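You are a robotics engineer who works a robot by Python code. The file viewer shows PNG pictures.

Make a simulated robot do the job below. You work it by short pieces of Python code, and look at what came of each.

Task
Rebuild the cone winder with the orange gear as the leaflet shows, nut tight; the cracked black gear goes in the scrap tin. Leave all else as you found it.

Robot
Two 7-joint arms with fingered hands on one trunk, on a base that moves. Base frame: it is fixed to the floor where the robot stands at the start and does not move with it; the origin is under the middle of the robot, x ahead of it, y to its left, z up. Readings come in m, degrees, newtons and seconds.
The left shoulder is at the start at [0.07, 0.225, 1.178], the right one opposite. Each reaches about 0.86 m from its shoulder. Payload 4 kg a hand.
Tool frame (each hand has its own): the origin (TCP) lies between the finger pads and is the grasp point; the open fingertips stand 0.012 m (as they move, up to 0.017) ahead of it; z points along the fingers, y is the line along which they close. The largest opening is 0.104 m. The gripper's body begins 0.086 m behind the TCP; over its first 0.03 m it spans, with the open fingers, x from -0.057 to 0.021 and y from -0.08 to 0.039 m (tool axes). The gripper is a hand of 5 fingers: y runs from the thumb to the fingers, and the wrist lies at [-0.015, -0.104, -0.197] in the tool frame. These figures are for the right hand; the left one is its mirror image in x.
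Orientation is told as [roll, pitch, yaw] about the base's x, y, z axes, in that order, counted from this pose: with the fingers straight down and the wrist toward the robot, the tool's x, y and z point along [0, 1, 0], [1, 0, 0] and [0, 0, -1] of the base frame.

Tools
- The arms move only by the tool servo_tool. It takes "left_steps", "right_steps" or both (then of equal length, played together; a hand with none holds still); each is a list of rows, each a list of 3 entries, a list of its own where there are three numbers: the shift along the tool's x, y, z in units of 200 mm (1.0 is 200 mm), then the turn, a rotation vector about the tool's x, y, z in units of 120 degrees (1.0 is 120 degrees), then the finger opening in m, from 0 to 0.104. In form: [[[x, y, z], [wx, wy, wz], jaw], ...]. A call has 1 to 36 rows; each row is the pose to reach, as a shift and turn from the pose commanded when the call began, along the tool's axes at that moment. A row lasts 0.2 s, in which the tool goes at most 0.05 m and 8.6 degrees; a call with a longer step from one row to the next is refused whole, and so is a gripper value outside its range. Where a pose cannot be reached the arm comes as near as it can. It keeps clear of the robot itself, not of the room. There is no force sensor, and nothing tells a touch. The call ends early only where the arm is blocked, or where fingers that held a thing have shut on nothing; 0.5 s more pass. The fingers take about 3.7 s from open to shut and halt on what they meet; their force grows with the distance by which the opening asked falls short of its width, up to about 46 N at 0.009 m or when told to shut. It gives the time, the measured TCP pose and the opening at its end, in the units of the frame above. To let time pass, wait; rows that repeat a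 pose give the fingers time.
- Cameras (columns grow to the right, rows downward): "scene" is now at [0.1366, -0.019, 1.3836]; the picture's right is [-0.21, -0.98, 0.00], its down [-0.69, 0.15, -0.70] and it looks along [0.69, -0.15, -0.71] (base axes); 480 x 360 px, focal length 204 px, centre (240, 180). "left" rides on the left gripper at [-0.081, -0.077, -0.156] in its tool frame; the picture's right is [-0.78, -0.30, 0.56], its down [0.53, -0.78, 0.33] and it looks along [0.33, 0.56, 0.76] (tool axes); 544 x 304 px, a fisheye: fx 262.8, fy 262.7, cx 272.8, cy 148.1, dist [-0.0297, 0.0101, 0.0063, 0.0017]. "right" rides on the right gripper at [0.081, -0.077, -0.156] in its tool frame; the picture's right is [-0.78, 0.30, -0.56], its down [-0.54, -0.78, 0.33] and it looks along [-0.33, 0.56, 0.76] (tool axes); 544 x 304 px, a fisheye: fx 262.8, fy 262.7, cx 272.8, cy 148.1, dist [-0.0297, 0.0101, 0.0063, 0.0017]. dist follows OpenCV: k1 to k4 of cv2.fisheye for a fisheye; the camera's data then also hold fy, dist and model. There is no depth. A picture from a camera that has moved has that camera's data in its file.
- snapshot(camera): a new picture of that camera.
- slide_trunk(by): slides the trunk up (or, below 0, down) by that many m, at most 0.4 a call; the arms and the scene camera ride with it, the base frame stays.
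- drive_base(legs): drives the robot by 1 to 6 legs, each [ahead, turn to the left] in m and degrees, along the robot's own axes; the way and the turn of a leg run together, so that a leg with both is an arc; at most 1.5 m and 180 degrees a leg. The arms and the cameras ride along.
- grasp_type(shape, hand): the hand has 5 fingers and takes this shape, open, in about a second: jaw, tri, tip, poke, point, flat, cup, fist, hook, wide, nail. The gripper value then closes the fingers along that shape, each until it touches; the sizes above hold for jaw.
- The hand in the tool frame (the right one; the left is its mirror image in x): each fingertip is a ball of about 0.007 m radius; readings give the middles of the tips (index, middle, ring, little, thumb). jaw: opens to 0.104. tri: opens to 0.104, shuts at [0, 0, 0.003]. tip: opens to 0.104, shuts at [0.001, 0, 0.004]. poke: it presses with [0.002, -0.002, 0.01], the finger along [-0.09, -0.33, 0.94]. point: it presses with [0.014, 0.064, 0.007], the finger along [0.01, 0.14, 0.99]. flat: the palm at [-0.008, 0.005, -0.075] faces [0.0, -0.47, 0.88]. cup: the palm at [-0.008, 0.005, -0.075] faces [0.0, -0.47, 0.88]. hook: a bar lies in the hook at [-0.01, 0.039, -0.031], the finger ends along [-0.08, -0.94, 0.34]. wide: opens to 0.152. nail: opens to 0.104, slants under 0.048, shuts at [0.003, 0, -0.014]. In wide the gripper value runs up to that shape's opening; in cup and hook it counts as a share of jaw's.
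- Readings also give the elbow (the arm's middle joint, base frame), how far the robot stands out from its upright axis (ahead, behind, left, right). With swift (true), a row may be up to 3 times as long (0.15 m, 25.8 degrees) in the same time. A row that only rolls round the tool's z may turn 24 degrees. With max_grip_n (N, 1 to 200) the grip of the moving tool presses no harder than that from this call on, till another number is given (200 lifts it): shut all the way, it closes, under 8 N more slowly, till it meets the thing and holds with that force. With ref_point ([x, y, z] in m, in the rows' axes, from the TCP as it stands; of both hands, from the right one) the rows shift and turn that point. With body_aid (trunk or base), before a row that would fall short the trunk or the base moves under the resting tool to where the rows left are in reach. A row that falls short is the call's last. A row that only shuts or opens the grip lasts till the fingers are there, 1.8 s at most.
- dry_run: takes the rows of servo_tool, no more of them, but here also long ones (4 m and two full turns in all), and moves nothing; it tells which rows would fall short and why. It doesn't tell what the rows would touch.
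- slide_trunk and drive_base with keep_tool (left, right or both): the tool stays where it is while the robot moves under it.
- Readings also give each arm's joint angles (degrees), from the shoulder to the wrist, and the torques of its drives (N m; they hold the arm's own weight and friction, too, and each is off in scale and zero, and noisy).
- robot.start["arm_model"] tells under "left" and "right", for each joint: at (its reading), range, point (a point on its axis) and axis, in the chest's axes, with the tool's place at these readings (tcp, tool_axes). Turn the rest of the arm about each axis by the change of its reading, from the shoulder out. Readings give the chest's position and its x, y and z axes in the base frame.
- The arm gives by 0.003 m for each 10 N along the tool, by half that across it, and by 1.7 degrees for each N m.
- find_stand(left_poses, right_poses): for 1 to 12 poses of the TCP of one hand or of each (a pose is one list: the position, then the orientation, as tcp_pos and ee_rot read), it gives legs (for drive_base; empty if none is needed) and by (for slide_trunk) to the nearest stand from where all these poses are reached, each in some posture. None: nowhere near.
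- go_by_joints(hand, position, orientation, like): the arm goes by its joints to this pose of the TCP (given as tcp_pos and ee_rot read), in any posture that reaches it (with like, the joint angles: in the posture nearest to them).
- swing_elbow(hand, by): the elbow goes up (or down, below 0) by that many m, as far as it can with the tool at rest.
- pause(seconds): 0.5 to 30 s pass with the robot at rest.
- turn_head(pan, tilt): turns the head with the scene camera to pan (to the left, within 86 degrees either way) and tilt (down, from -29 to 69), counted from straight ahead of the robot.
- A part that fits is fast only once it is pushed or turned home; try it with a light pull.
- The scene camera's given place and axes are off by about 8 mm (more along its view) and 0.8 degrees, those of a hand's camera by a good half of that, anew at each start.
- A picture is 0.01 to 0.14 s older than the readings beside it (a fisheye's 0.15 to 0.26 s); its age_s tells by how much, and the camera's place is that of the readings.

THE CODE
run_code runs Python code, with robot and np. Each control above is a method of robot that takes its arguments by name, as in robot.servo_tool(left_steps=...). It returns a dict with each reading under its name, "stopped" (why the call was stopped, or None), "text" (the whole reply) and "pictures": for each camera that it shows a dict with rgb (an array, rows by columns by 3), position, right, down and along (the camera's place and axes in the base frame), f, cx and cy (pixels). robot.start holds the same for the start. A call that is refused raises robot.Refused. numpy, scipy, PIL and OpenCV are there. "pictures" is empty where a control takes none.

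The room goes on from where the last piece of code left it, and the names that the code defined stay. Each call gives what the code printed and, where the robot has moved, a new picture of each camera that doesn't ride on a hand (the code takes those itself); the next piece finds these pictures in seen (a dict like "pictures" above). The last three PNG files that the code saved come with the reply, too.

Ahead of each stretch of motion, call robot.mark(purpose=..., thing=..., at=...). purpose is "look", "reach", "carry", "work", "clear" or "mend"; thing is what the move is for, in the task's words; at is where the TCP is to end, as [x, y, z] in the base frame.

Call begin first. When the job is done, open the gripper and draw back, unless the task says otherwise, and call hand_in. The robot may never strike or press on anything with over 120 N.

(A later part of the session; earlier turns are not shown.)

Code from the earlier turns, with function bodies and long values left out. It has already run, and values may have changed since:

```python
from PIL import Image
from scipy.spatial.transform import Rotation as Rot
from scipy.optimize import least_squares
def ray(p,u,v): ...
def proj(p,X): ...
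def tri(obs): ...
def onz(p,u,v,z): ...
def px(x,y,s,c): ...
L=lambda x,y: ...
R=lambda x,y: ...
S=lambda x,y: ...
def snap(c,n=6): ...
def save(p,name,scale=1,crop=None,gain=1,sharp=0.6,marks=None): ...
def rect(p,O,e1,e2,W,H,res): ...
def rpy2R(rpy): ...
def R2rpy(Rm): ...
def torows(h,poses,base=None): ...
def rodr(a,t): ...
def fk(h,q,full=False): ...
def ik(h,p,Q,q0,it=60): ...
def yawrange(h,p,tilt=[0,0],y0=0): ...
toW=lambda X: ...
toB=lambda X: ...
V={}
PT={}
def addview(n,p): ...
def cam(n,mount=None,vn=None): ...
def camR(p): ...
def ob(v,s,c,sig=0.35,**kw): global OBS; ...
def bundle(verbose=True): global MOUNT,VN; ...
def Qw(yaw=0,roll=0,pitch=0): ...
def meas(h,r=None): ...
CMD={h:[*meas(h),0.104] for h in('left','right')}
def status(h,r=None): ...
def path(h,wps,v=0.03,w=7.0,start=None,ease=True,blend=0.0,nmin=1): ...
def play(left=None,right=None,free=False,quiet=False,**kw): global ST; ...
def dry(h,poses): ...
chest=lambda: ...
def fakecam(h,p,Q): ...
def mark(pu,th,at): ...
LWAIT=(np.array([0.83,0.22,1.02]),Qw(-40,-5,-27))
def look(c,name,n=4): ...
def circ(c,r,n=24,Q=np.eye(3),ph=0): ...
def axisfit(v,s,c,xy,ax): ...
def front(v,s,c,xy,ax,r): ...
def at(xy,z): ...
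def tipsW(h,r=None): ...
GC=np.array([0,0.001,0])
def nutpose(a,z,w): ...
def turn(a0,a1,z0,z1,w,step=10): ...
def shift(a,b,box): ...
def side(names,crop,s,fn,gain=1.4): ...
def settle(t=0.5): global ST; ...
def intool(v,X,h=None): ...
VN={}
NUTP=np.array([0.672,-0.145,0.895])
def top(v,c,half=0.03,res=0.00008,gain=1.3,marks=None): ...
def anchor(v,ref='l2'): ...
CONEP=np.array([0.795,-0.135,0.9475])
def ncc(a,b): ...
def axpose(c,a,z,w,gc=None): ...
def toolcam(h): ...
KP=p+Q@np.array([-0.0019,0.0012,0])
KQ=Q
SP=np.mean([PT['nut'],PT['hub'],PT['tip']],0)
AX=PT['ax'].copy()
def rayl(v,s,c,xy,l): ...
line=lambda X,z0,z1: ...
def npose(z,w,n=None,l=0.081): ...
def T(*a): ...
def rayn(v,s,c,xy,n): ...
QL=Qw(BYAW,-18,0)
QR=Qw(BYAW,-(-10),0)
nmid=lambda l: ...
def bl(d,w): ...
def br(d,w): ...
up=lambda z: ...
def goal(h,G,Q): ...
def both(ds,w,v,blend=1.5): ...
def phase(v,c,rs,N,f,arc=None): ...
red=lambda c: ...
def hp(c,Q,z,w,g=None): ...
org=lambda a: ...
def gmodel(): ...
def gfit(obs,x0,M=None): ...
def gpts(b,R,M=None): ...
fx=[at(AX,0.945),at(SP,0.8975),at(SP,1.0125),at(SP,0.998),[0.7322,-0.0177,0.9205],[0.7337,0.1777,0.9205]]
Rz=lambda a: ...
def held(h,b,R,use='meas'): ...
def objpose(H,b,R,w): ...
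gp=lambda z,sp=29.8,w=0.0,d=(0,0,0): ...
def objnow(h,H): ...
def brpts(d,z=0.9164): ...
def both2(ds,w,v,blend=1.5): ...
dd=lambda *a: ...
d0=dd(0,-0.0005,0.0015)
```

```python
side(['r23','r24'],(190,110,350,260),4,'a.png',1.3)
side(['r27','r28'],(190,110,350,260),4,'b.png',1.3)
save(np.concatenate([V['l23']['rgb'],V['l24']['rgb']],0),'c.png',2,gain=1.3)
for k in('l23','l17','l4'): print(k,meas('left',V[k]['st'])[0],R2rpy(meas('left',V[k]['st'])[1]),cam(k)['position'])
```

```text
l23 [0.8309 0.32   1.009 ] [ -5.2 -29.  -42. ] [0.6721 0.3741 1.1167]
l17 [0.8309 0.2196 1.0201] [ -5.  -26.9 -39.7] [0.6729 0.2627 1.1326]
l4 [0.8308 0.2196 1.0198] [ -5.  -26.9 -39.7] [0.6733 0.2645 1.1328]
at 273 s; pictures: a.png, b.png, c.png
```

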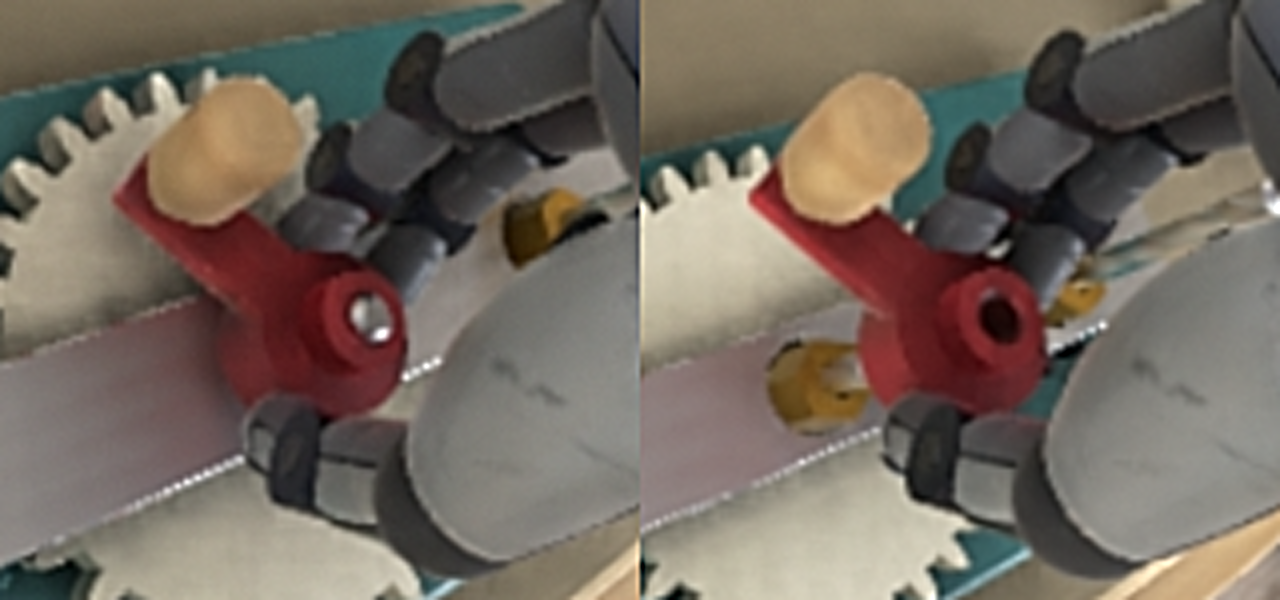

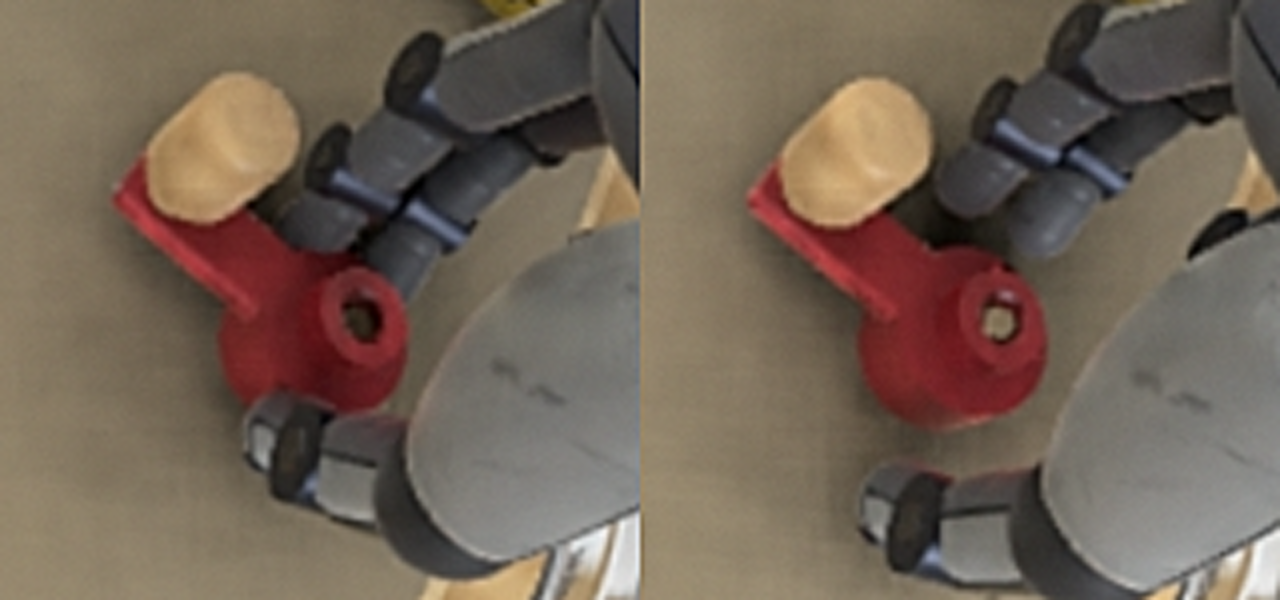

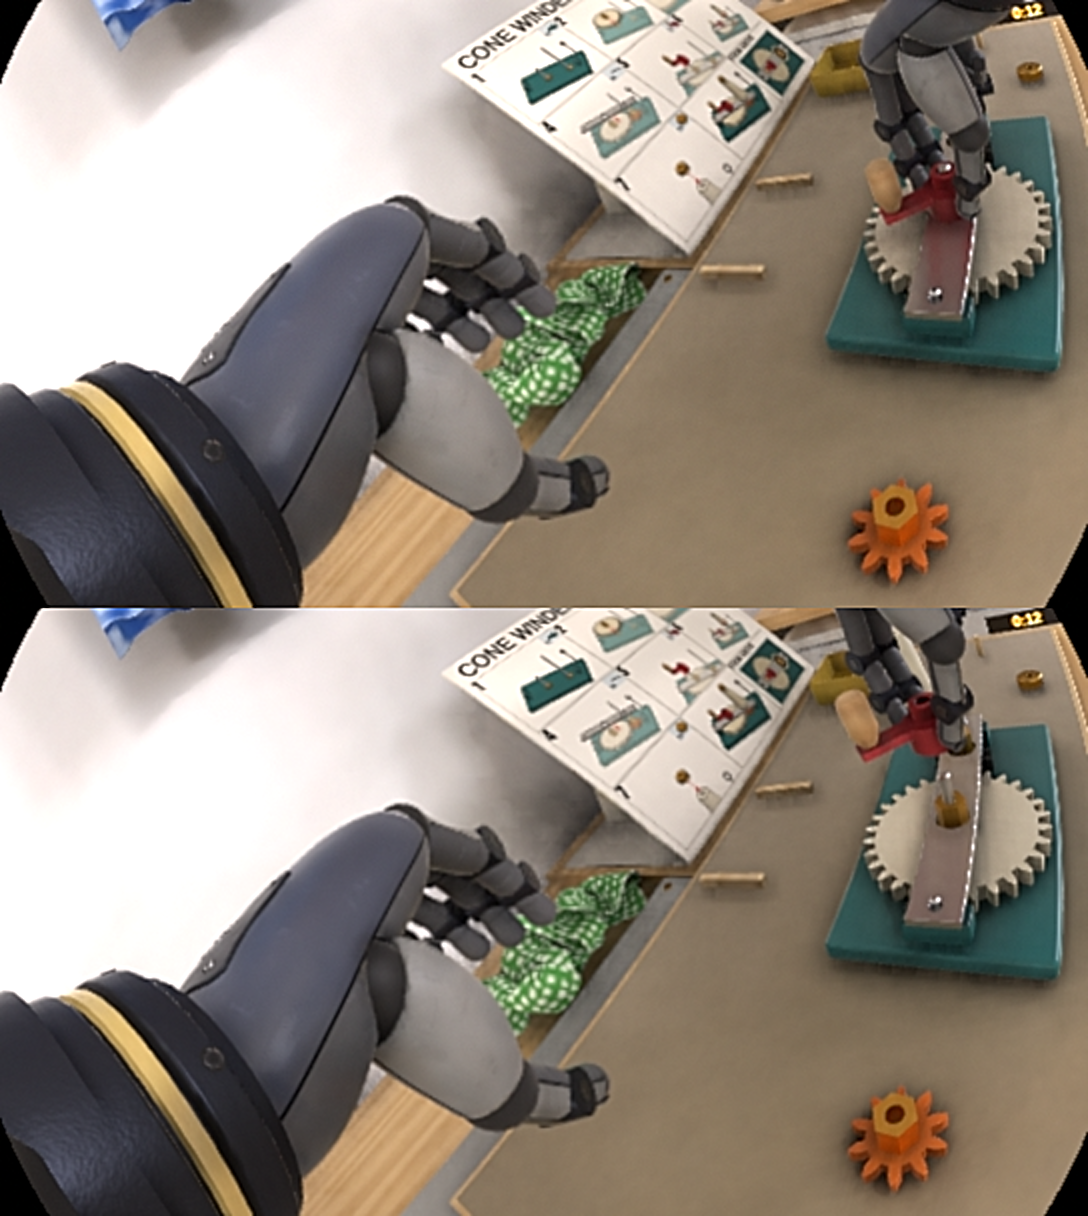

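```python
pL=CMD['left'][0];pR=CMD['right'][0]
KP=np.array([0.7203,-0.2437,0.8958])
mark('reach','crank',KP)
pl=path('left',[(pL+[0,0.003,0.035],QL,0.044),(LWAIT[0],LWAIT[1],0.044)],v=[0.014,0.022],w=6,blend=1.2)
pr=path('right',[(pR+[-0.002,-0.002,0.03],QR,0.044),(pR+[-0.012,-0.02,0.085],Qw(2,8),0.044),((0.715,-0.15,1.01),Qw(8,2),0.05),(at(KP,0.985),KQ,0.05)],v=[0.014,0.022,0.035,0.03],blend=1.2)
print(len(pl),len(pr))
play(left=pl,right=pr)
ST=robot.grasp_type(shape='tri',hand='right');CMD['right'][2]=0.104
play(right=path('right',[(at(KP,0.945),KQ,0.05)],v=0.012))
settle(0.6);look('right','r68');look('left','l68');print(ST['right_width'])
save(V['r68'],'a.png',4,(140,100,380,304),gain=1.3,marks=proj(cam('r68'),[at(PT['peg'],0.9042),at(KP,0.9075)]))
save(V['l68'],'b.png',2,gain=1.3)
```

```text
12 13
left t 276.2 pos [0.8293 0.22   1.0217] rpy [ -5.2 -27.2 -40. ] err mm [-0.7  0.   1.7] rot [-0.3 -0.  -0.1] w 0.0445 stopped None 
   q [61.7, 59.4, -58.4, 104.3, 85.1, -35.7, -2.8] tau [13.15, 3.82, 8.34, 3.57, -0.02, 1.38, 0.14]
right t 276.2 pos [ 0.7197 -0.245   0.9858] rpy [0.2 0.  9.8] err mm [-0.6 -1.3  0.8] rot [ 0.2  0.  -0.2] w 0.0485 stopped None 
   q [92.9, 75.8, -91.9, 124.5, 66.0, -62.2, 45.1] tau [9.42, -0.76, 6.98, -1.51, -0.57, 0.47, 0.06]
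right t 279.4 pos [ 0.7186 -0.2439  0.944 ] rpy [0.1 0.  9.8] err mm [-1.7 -0.2 -1. ] rot [ 0.1  0.  -0.2] w 0.051 stopped None 
   q [87.6, 75.4, -94.1, 124.1, 59.4, -57.7, 48.0] tau [8.83, 0.8, 7.03, -1.26, -0.51, 0.62, 0.04]
0.0498
at 280 s; pictures: scene, a.png, b.png
```

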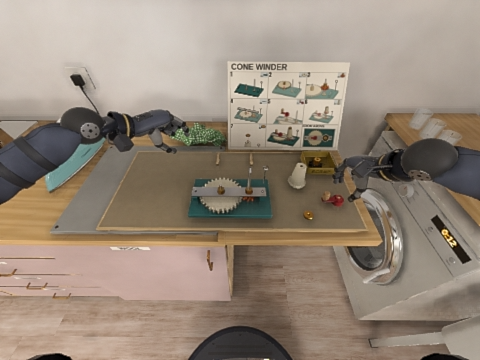

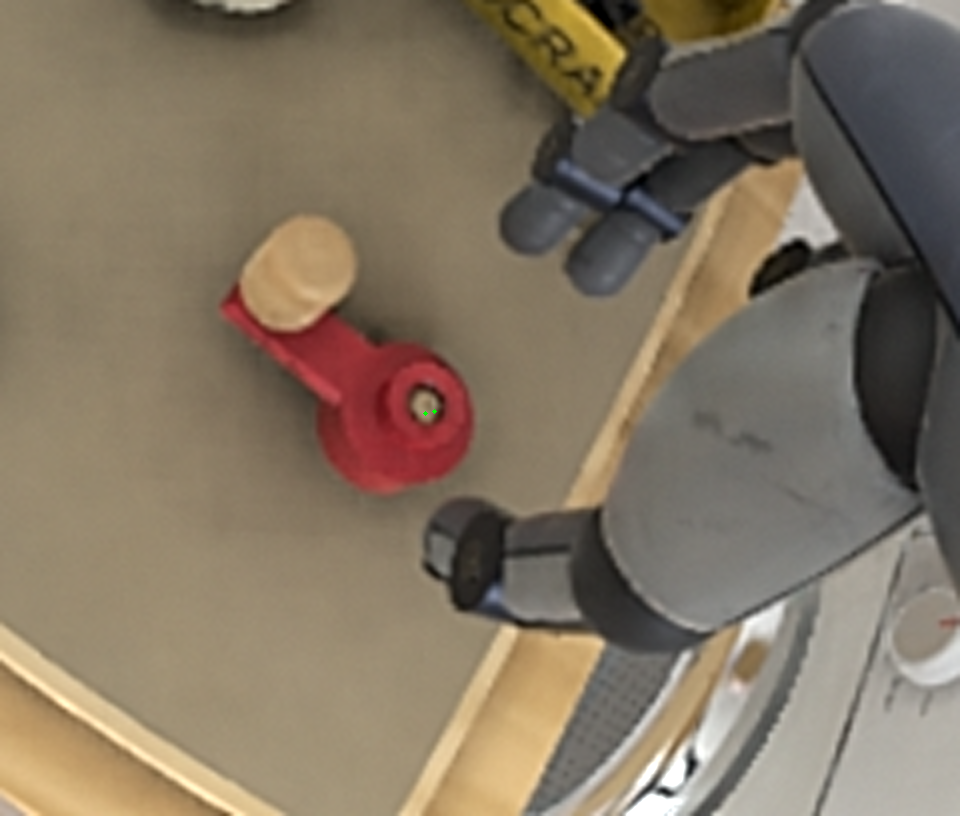

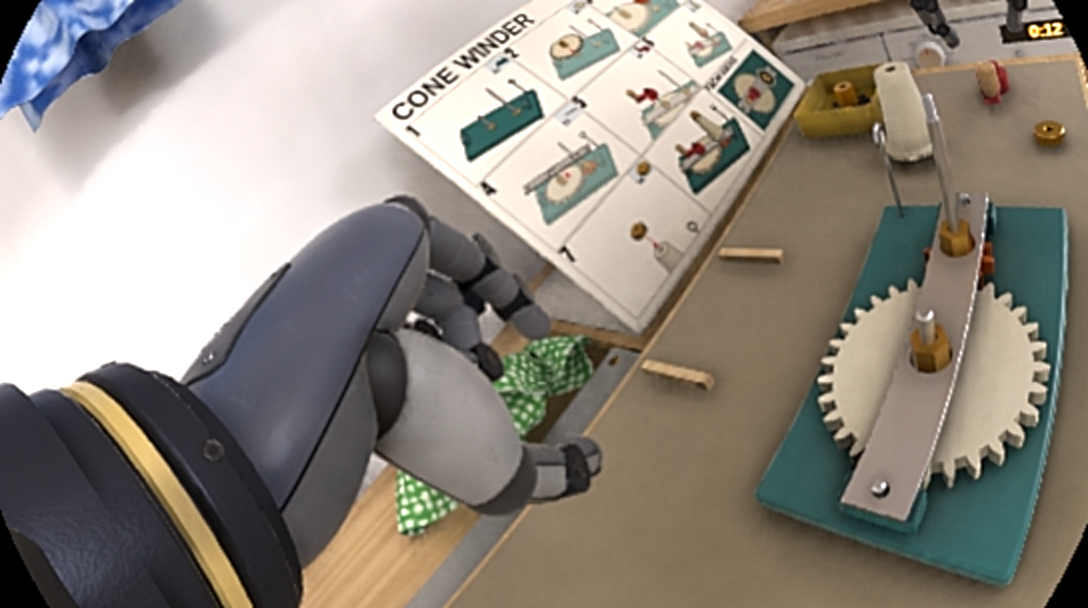

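```python
KP=np.array([0.7208,-0.2436,0.8962])
play(right=path('right',[(KP,KQ,0.048)],v=0.014))
play(right=[(KP,KQ,0.0)],max_grip_n=20)
look('right','r69',2)
mark('carry','crank',axpose(AX,7,0.9335,0)[0])
play(right=path('right',[(KP+up(0.04),KQ,0.0)],v=0.011))
look('right','r70',2)
side(['r23','r69','r70'],(200,110,330,260),3,'a.png',1.3)
dry('right',[((0.70,-0.15,1.04),KQ,0),axpose(SP,8,1.06,0),axpose(AX,7,1.04,0),axpose(AX,7,0.97,0),axpose(AX,7,0.9335,0)])
```

```text
right t 281.3 pos [ 0.7202 -0.2437  0.896 ] rpy [0.2 0.  9.8] err mm [-0.6 -0.1 -0.2] rot [ 0.2  0.  -0.2] w 0.0484 stopped None 
   q [83.4, 73.9, -99.1, 122.0, 51.0, -51.6, 52.6] tau [8.93, 0.47, 7.02, -1.01, -0.57, 0.53, 0.07]
right t 283.2 pos [ 0.7202 -0.2437  0.8957] rpy [0.2 0.  9.8] err mm [-0.6 -0.1 -0.5] rot [ 0.2  0.  -0.2] w 0.0252 stopped None 
   q [83.3, 73.8, -99.1, 122.0, 51.0, -51.6, 52.6] tau [9.57, 1.65, 7.07, -0.49, -0.53, 0.47, 0.03]
right t 284.6 pos [ 0.7199 -0.243   0.937 ] rpy [ 0.1 -0.1  9.7] err mm [-0.9  0.6  0.8] rot [ 0.2 -0.1 -0.3] w 0.0227 stopped None 
   q [87.2, 75.1, -95.7, 123.7, 57.7, -56.3, 49.0] tau [9.59, 0.8, 7.38, -0.93, -0.37, 0.53, -0.05]
every row is in reach
at 285 s; pictures: scene, a.png
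```

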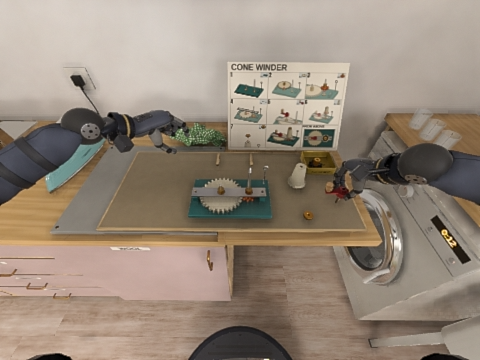

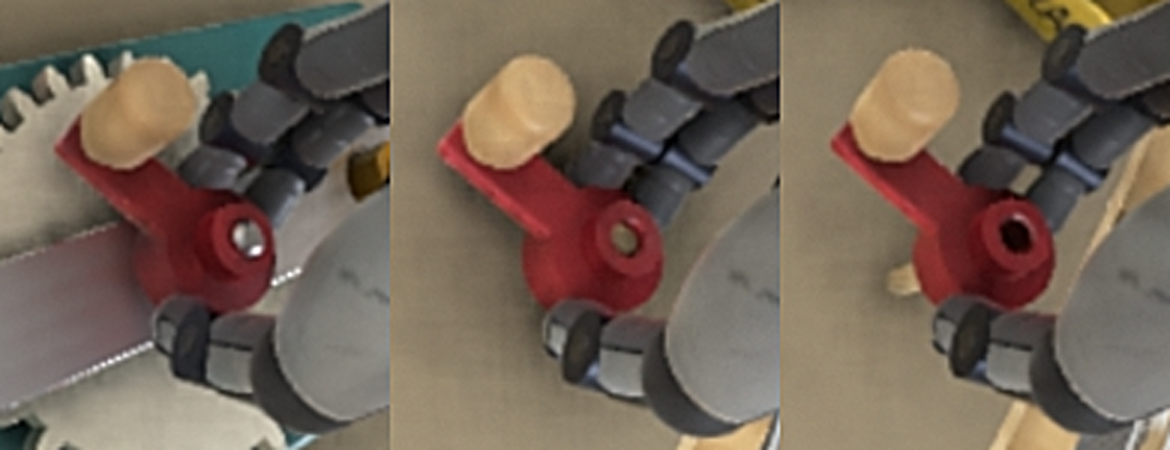

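```python
play(right=path('right',[((0.718,-0.19,1.02),KQ,0.0),((0.728,-0.06,1.058),Qw(9),0.0),((0.732,0.085,1.055),Qw(7),0.0),axpose(AX,7,1.02,0.0),axpose(AX,7,0.965,0.0)],v=[0.028,0.035,0.035,0.022,0.014],blend=1.2))
settle(0.5);look('right','r71');look('left','l71')
side(['r23','r71'],(190,100,340,260),4,'a.png',1.3)
save(V['l71'],'b.png',8,(410,90,540,220),gain=1.3,marks=proj(cam('l71'),[at(AX,z) for z in(0.9164,0.928,0.945,0.9515,0.9775)]+fx))
```

```text
right t 288.9 pos [0.731  0.1037 0.9661] rpy [-0.  -0.5  7.3] err mm [-1.1  1.1  1.1] rot [ 0.1 -0.5  0.3] w 0.0238 stopped None 
   q [94.2, 12.5, -96.7, 106.0, 54.6, -82.2, 90.8] tau [15.95, 0.18, 7.26, -1.63, -0.81, 0.02, 0.01]
at 289 s; pictures: scene, a.png, b.png
```

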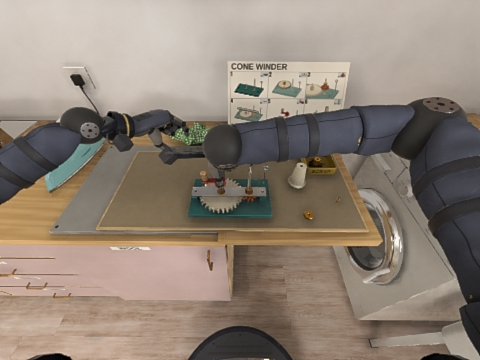

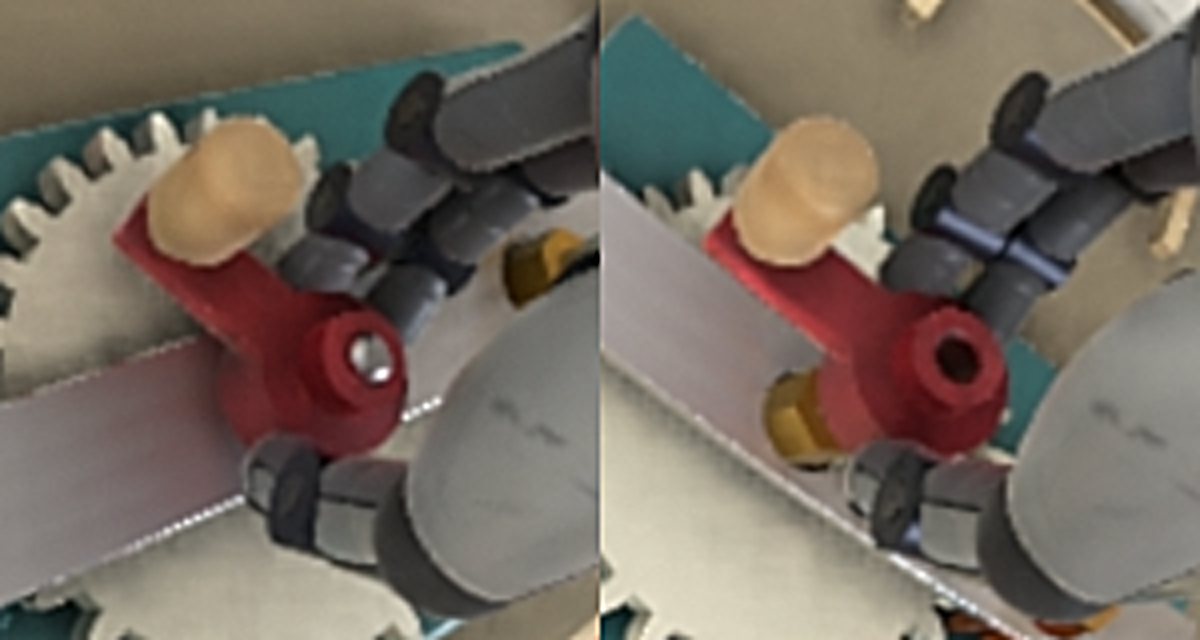

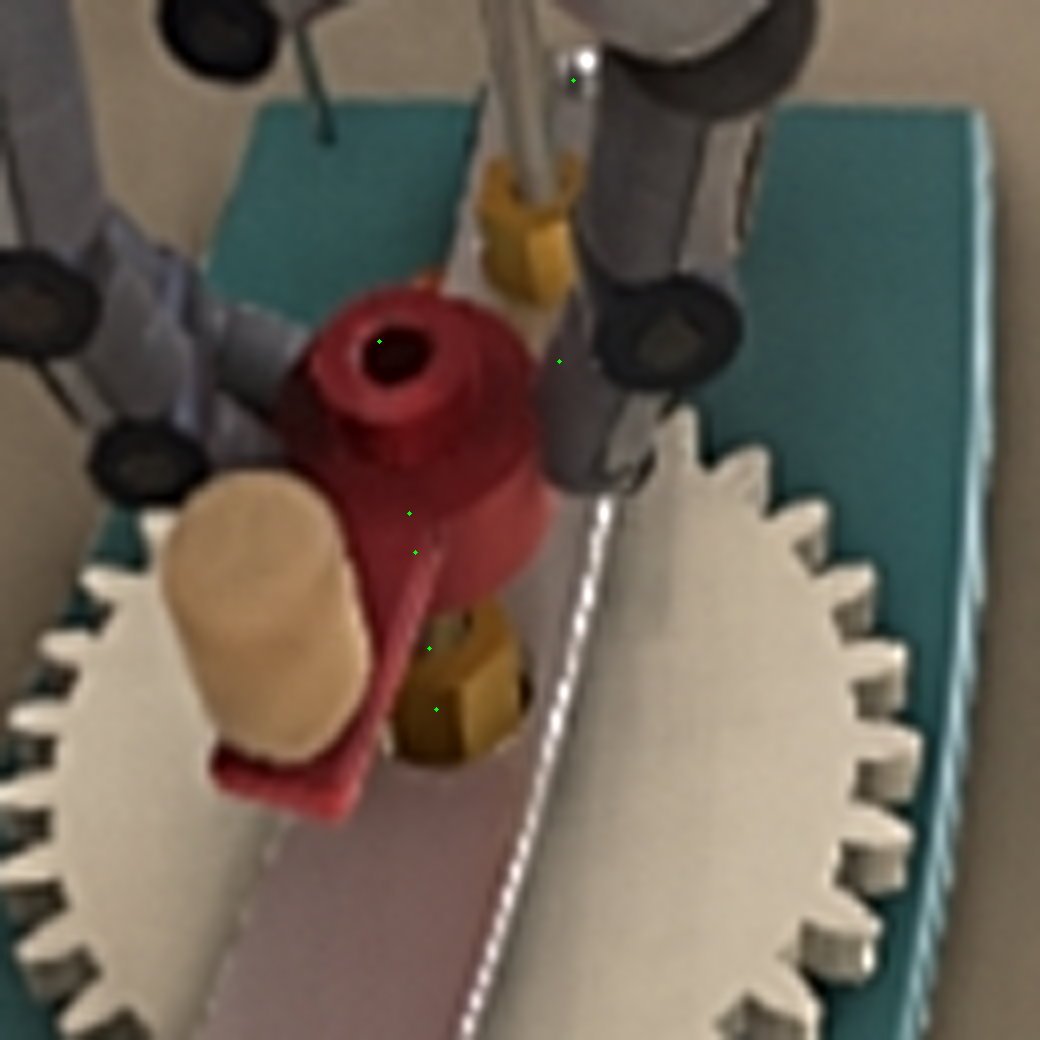

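```python
save(V['r71'],'a.png',4,(90,60,360,304),gain=1.2,marks=proj(cam('r71'),[at(AX,z) for z in(0.9164,0.928,0.945,0.9515,0.9775)]+fx+[PT[k] for k in('bBL','bFL','pBL','pFL','bBR')]+list(circ(at(AX,0.9164),0.012,12))))
save(V['l71'],'b.png',5,(360,80,544,304),gain=1.3,marks=proj(cam('l71'),fx+[PT[k] for k in('bBL','bFL','pBL','pFL','bBR','bFR','eyeb')]+list(circ(at(AX,0.9164),0.012,12))))
```

```text
at 289 s; pictures: a.png, b.png
```

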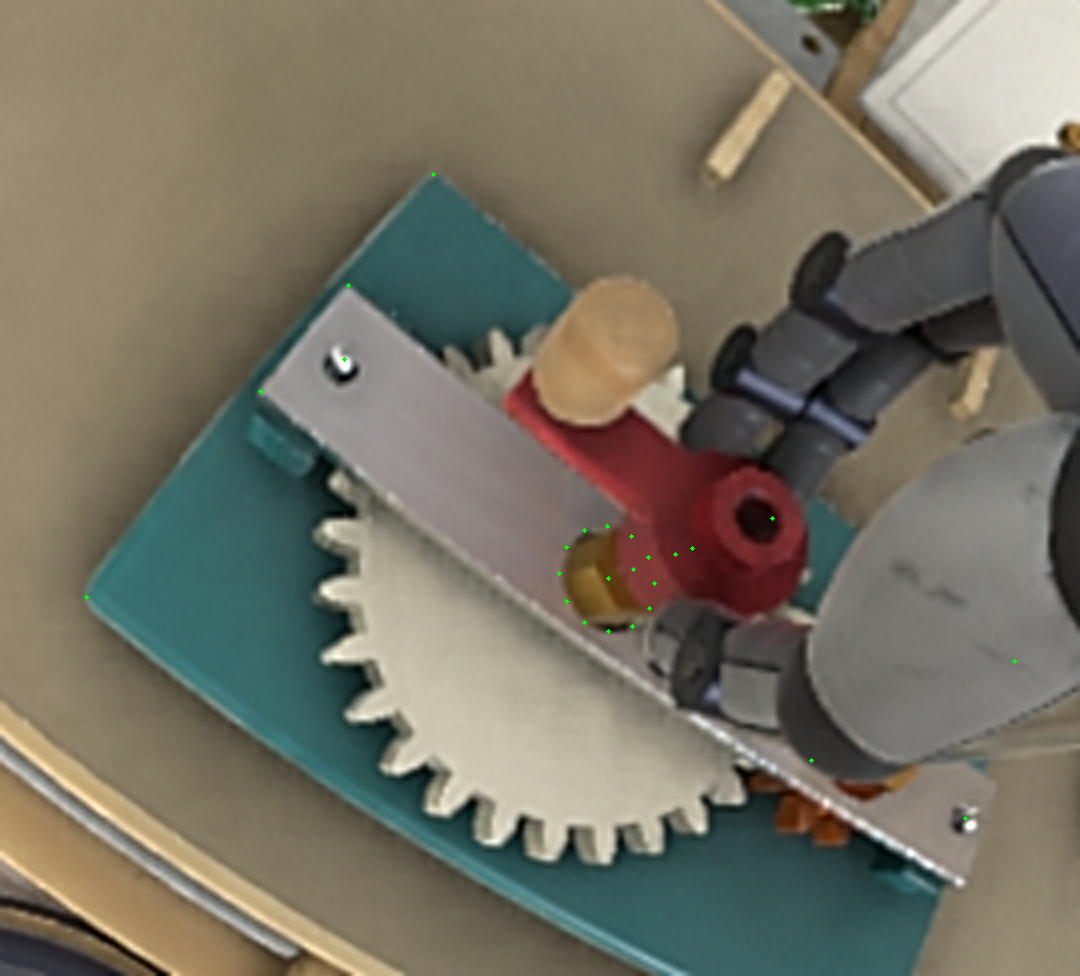

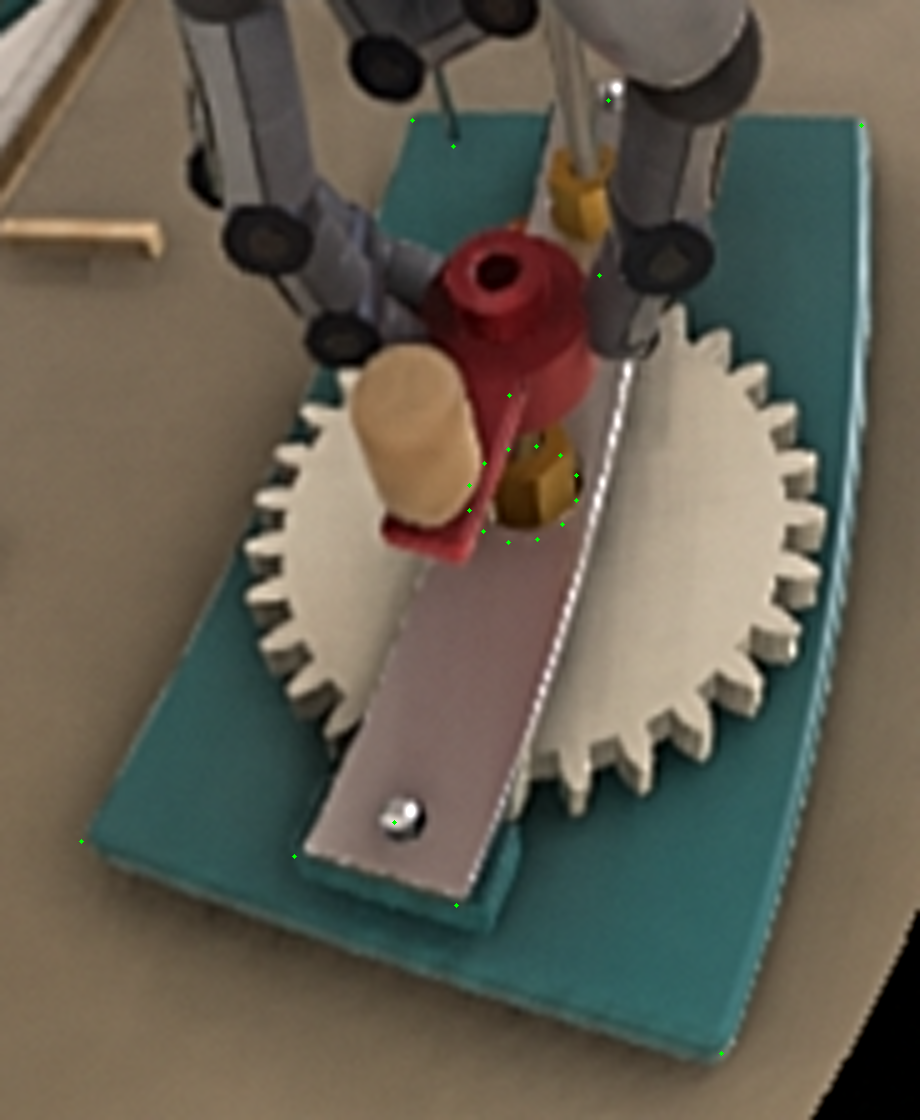

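```python
PT['pinL']=np.array([0.7337,0.1777,0.9205]);PT['pinR']=np.array([0.7322,-0.0177,0.9205])
def refine(v,s,c,**kw):
    X=np.array([PT[k] for k in kw]);uv=np.array([px(*q,s,c) for q in kw.values()])
    f=lambda e:np.r_[((proj(cam(v,None,{v:e}),X)-uv)/0.4).ravel(),e/np.array([.001]*3+[.003]*3)]
    r=least_squares(f,np.zeros(6),x_scale=1e-3);VN[v]=r.x;print(v,r.x,(r.fun[:-6]*0.4).round(1))
refine('l71',5,(360,80),bBR=(413,114),bFR=(862,119),eyeb=(455,139),pinR=(611,94),pinL=(400,815),bBL=(87,838),bFL=(725,1050))
refine('r71',4,(90,60),bBL=(435,173),bFL=(86,596),pinL=(342,359),pinR=(965,817))
a=('r71',4,(90,60));b=('l71',8,(410,90))
h1=T((*a,(758,519)),(*b,(397,354)));k1=T((*a,(632,325)),(*b,(249,552)));print(h1,k1,AX)
d=k1[0]-h1[0];print('arm az',np.degrees(np.arctan2(d[1],d[0])),np.hypot(*d[:2]),d[2],PT['knob'])
c1=T((*a,(505,396)),(*b,(348,795)));print(c1)
print(intool('r71',h1[0]))
mk=np.r_[circ(h1[0],0.009,12),circ(h1[0]-up(0.0255),0.016,16),circ(h1[0]-up(0.0085),0.016,16)]
save(V['l71'],'b.png',8,(410,90,540,220),gain=1.3,marks=proj(cam('l71'),mk))
save(V['r71'],'a.png',8,(205,120,325,250),gain=1.3,marks=proj(cam('r71'),mk))
```

```text
l71 [ 0.0007  0.0002 -0.0002 -0.0022 -0.0004  0.0021] [ 0.2  0.2  0.2 -0.   0.1  0.3 -0.1 -0.  -0.3  0.4 -0.3 -0.2  0.3 -0.4]
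r71 [ 0.0001 -0.0001  0.0001 -0.0007 -0.0006  0.0001] [-0.4  0.1 -0.   0.   0.4 -0.2 -0.   0.2]
(array([0.7317, 0.1045, 0.9763]), [array([-0.2,  0.1]), array([-0.1, -0.2])]) (array([0.7351, 0.1455, 0.9914]), [array([-0.6,  0.3]), array([-0.4, -0.4])]) [0.7331 0.1027 0.9451]
arm az 85.31961987121865 0.04113780797546768 0.015061623008165825 [0.7332 0.1431 0.9609]
(array([0.7264, 0.1515, 0.9648]), [array([-0.,  0.]), array([-0., -0.])])
[ 0.0007  0.0009 -0.0099]
at 289 s; pictures: b.png, a.png
```

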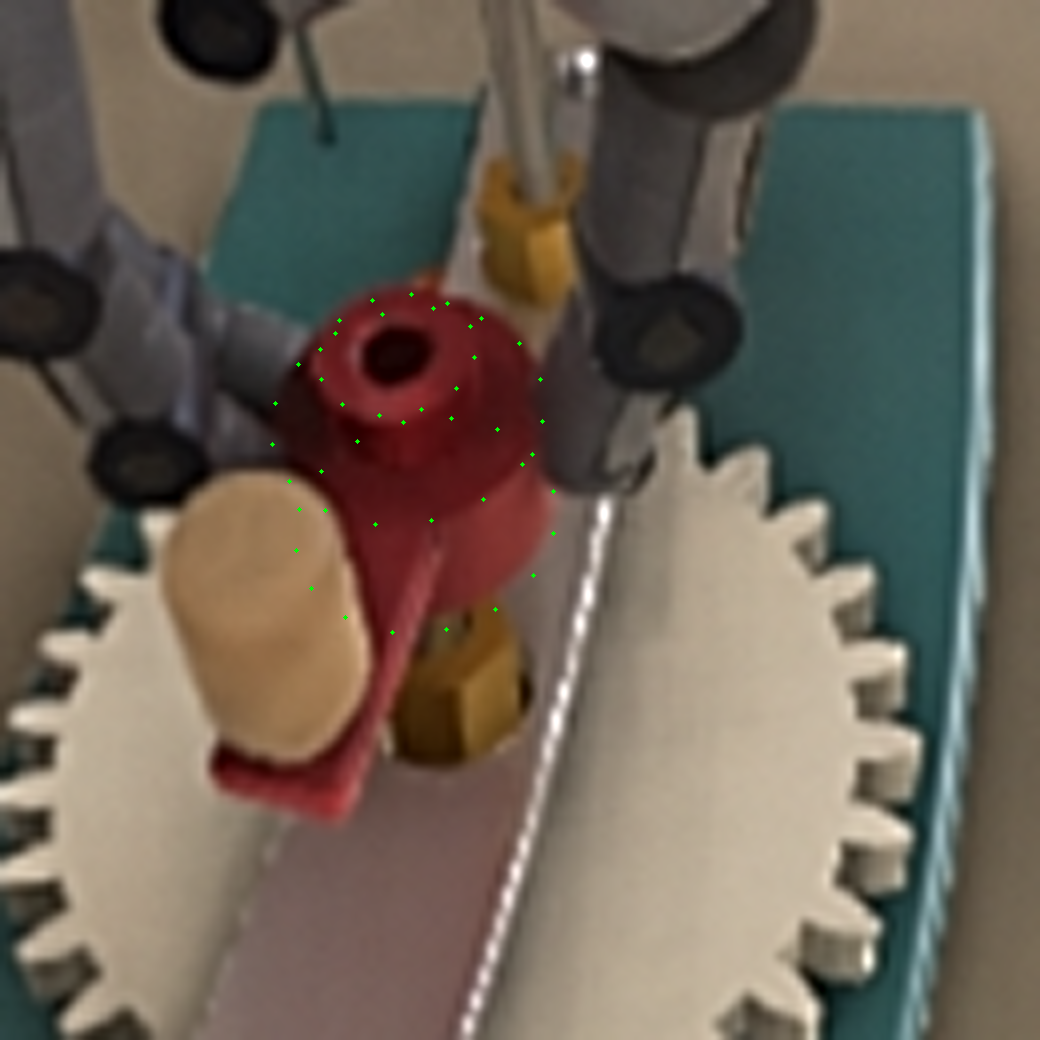

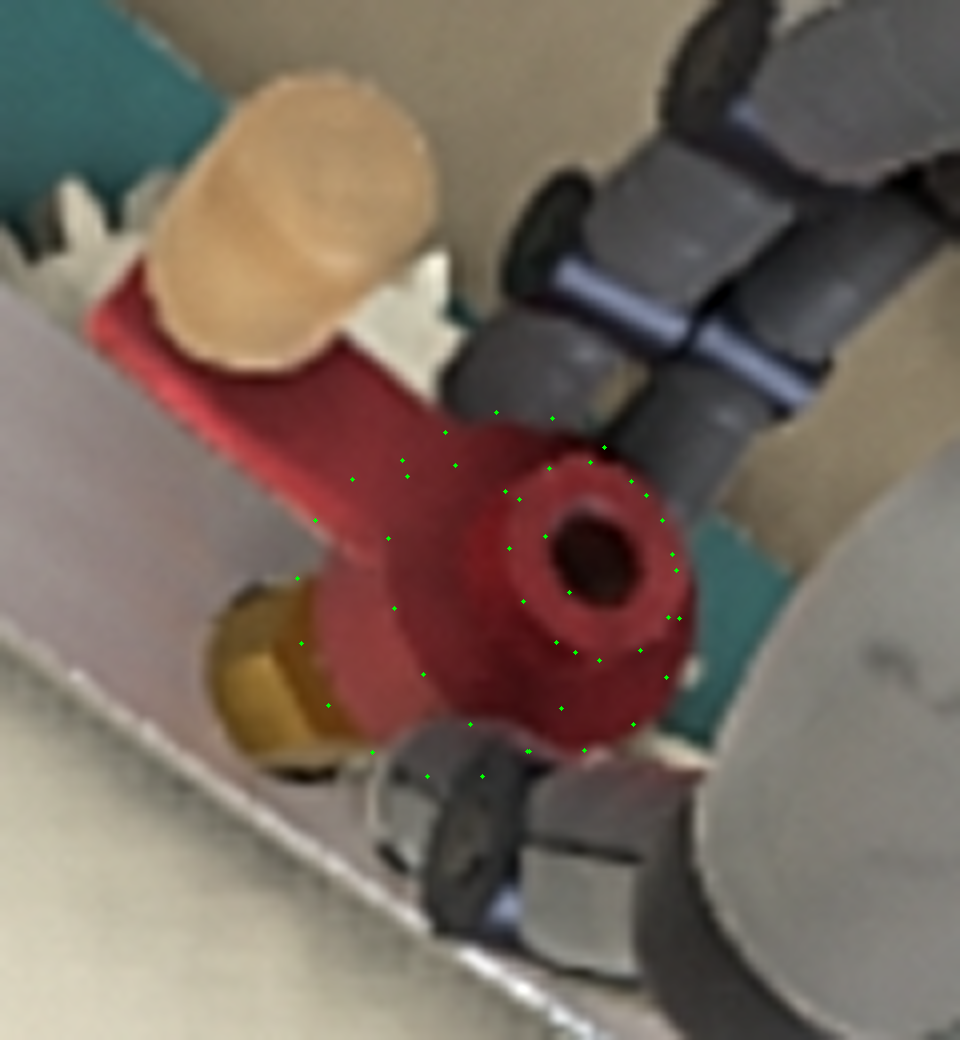

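```python
Rk=Rot.from_euler('x',-1.7,degrees=True).as_matrix()@Rz(86)
HK=held('right',np.array([0.7317,0.1037,0.9523]),Rk,'cmd')
kp=lambda z,sp=90.5,w=0.0,d=(0,0,0): objpose(HK,at(AX,z)+d,Rz(sp),w)
print(kp(0.92)[0],R2rpy(kp(0.92)[1]))
play(right=path('right',[kp(0.947),kp(0.9315)],v=0.005,w=3,blend=0.5))
settle(0.5);look('right','r72');look('left','l72')
def samecam(v,ref):
    """camera did not move since ref: reuse its pose"""
    for k in('position','right','down','along'): V[v][k]=V[ref][k]
    V[v].pop('R0',None);VN[v]=VN.get(ref,np.zeros(6))
samecam('l72','l71')
mk=lambda z:np.r_[[at(AX,z+0.024)],circ(at(AX,z+0.024),0.009,12),circ(at(AX,z),0.0155,16),[PT[k] for k in('pinL','pinR','bBR','bFR','bBL','bFL')]]
save(V['l72'],'b.png',8,(410,90,540,220),gain=1.3,marks=proj(cam('l72'),mk(0.9315)))
save(V['r72'],'a.png',5,(130,80,350,280),gain=1.3,marks=proj(cam('r72'),mk(0.9315)))
```

```text
[0.7337 0.1012 0.9327] [ 1.6873 -0.2071 11.4969]
right t 290.8 pos [0.7328 0.102  0.9437] rpy [ 1.7 -0.2 11.7] err mm [-0.9  0.8 -0.5] rot [0.  0.  0.2] w 0.0244 stopped None 
   q [91.4, 15.0, -97.7, 106.6, 51.8, -76.6, 87.4] tau [15.67, 1.0, 6.93, -1.91, -0.96, -0.09, 0.04]
at 291 s; pictures: scene, b.png, a.png
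```

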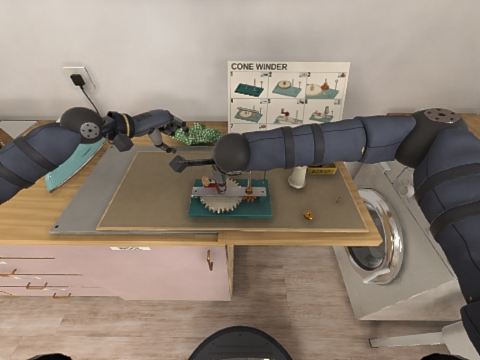

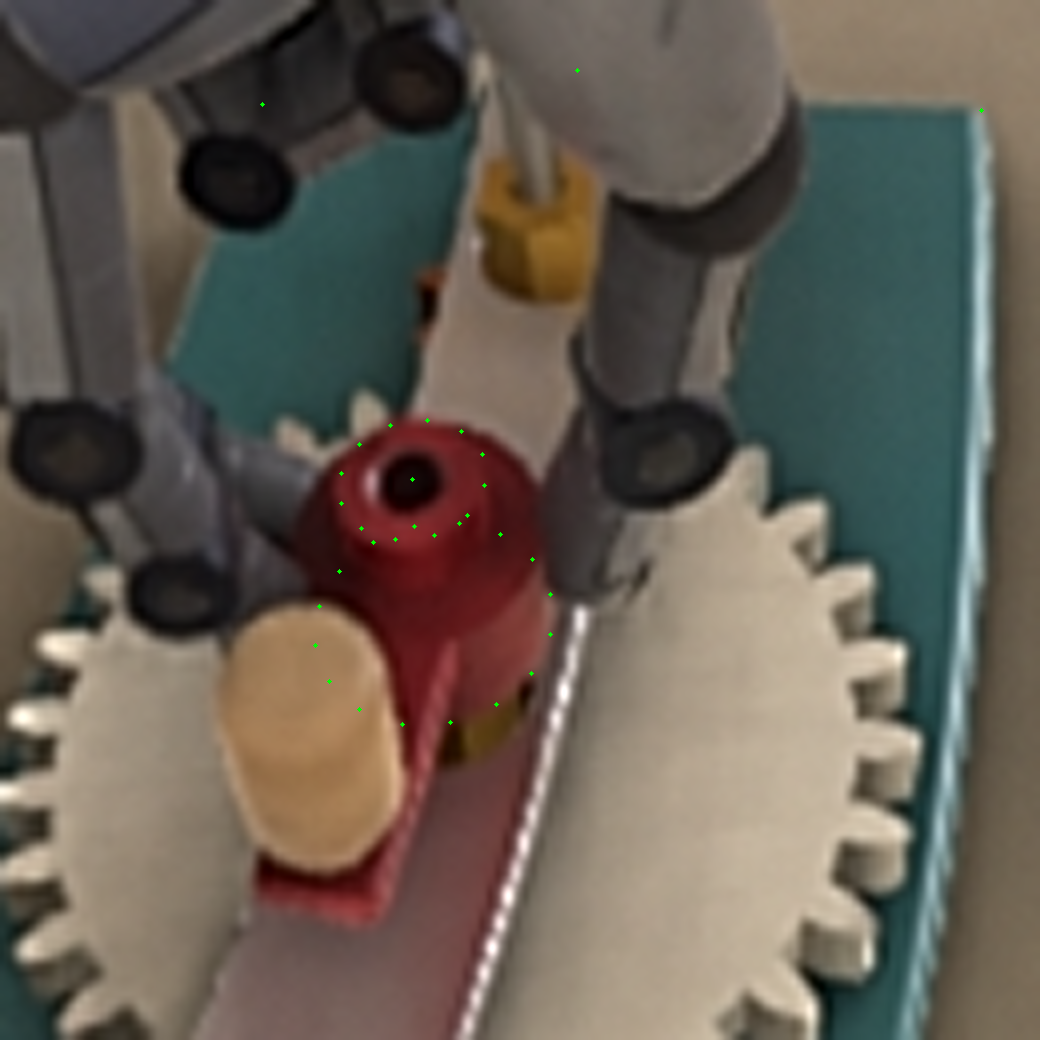

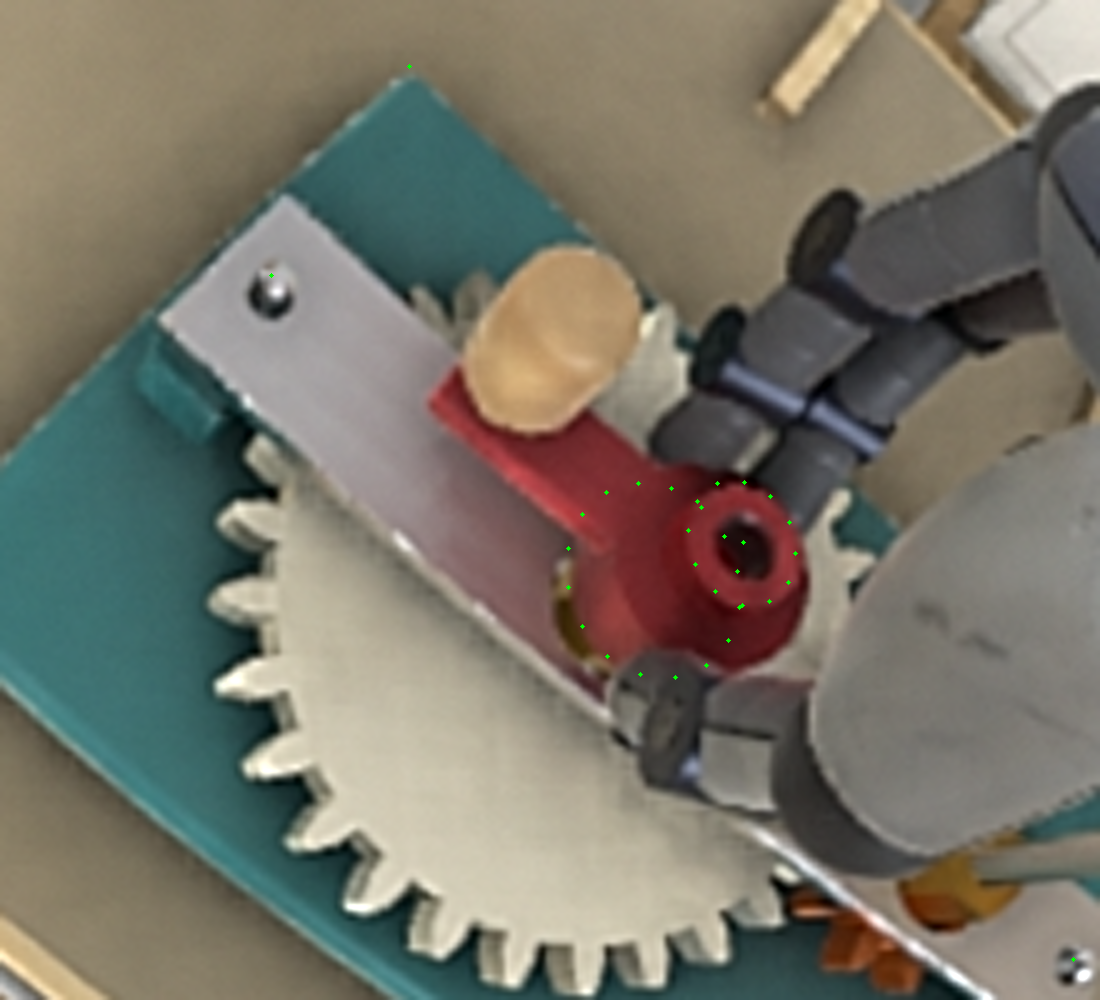

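```python
play(right=path('right',[kp(0.9205)],v=0.0035))
settle(0.5);look('right','r73');look('left','l73');samecam('l73','l71');print(ST['right_fingertips'])
save(V['l73'],'b.png',8,(410,90,540,220),gain=1.3,marks=proj(cam('l73'),mk(0.9205)))
side(['r23','r73'],(190,100,340,260),4,'a.png',1.3)
side(['l2','l73'],(410,120,500,220),7,'c.png',1.3)
```

```text
right t 292.8 pos [0.7337 0.1019 0.9341] rpy [ 1.6 -0.3 11.7] err mm [0.  0.7 0.9] rot [-0.1 -0.1  0.2] w 0.0235 stopped None 
   q [90.5, 14.7, -99.2, 106.3, 50.3, -75.7, 88.4] tau [15.29, -0.03, 7.32, -2.15, -1.12, 0.24, 0.03]
[[0.0087, 0.0172, 0.0042], [-0.009, 0.0172, 0.0033], [-0.0249, -0.0042, -0.0662], [-0.0372, -0.0054, -0.0715], [0.0013, -0.021, 0.0041]]
at 293 s; pictures: scene, b.png, a.png, c.png
```

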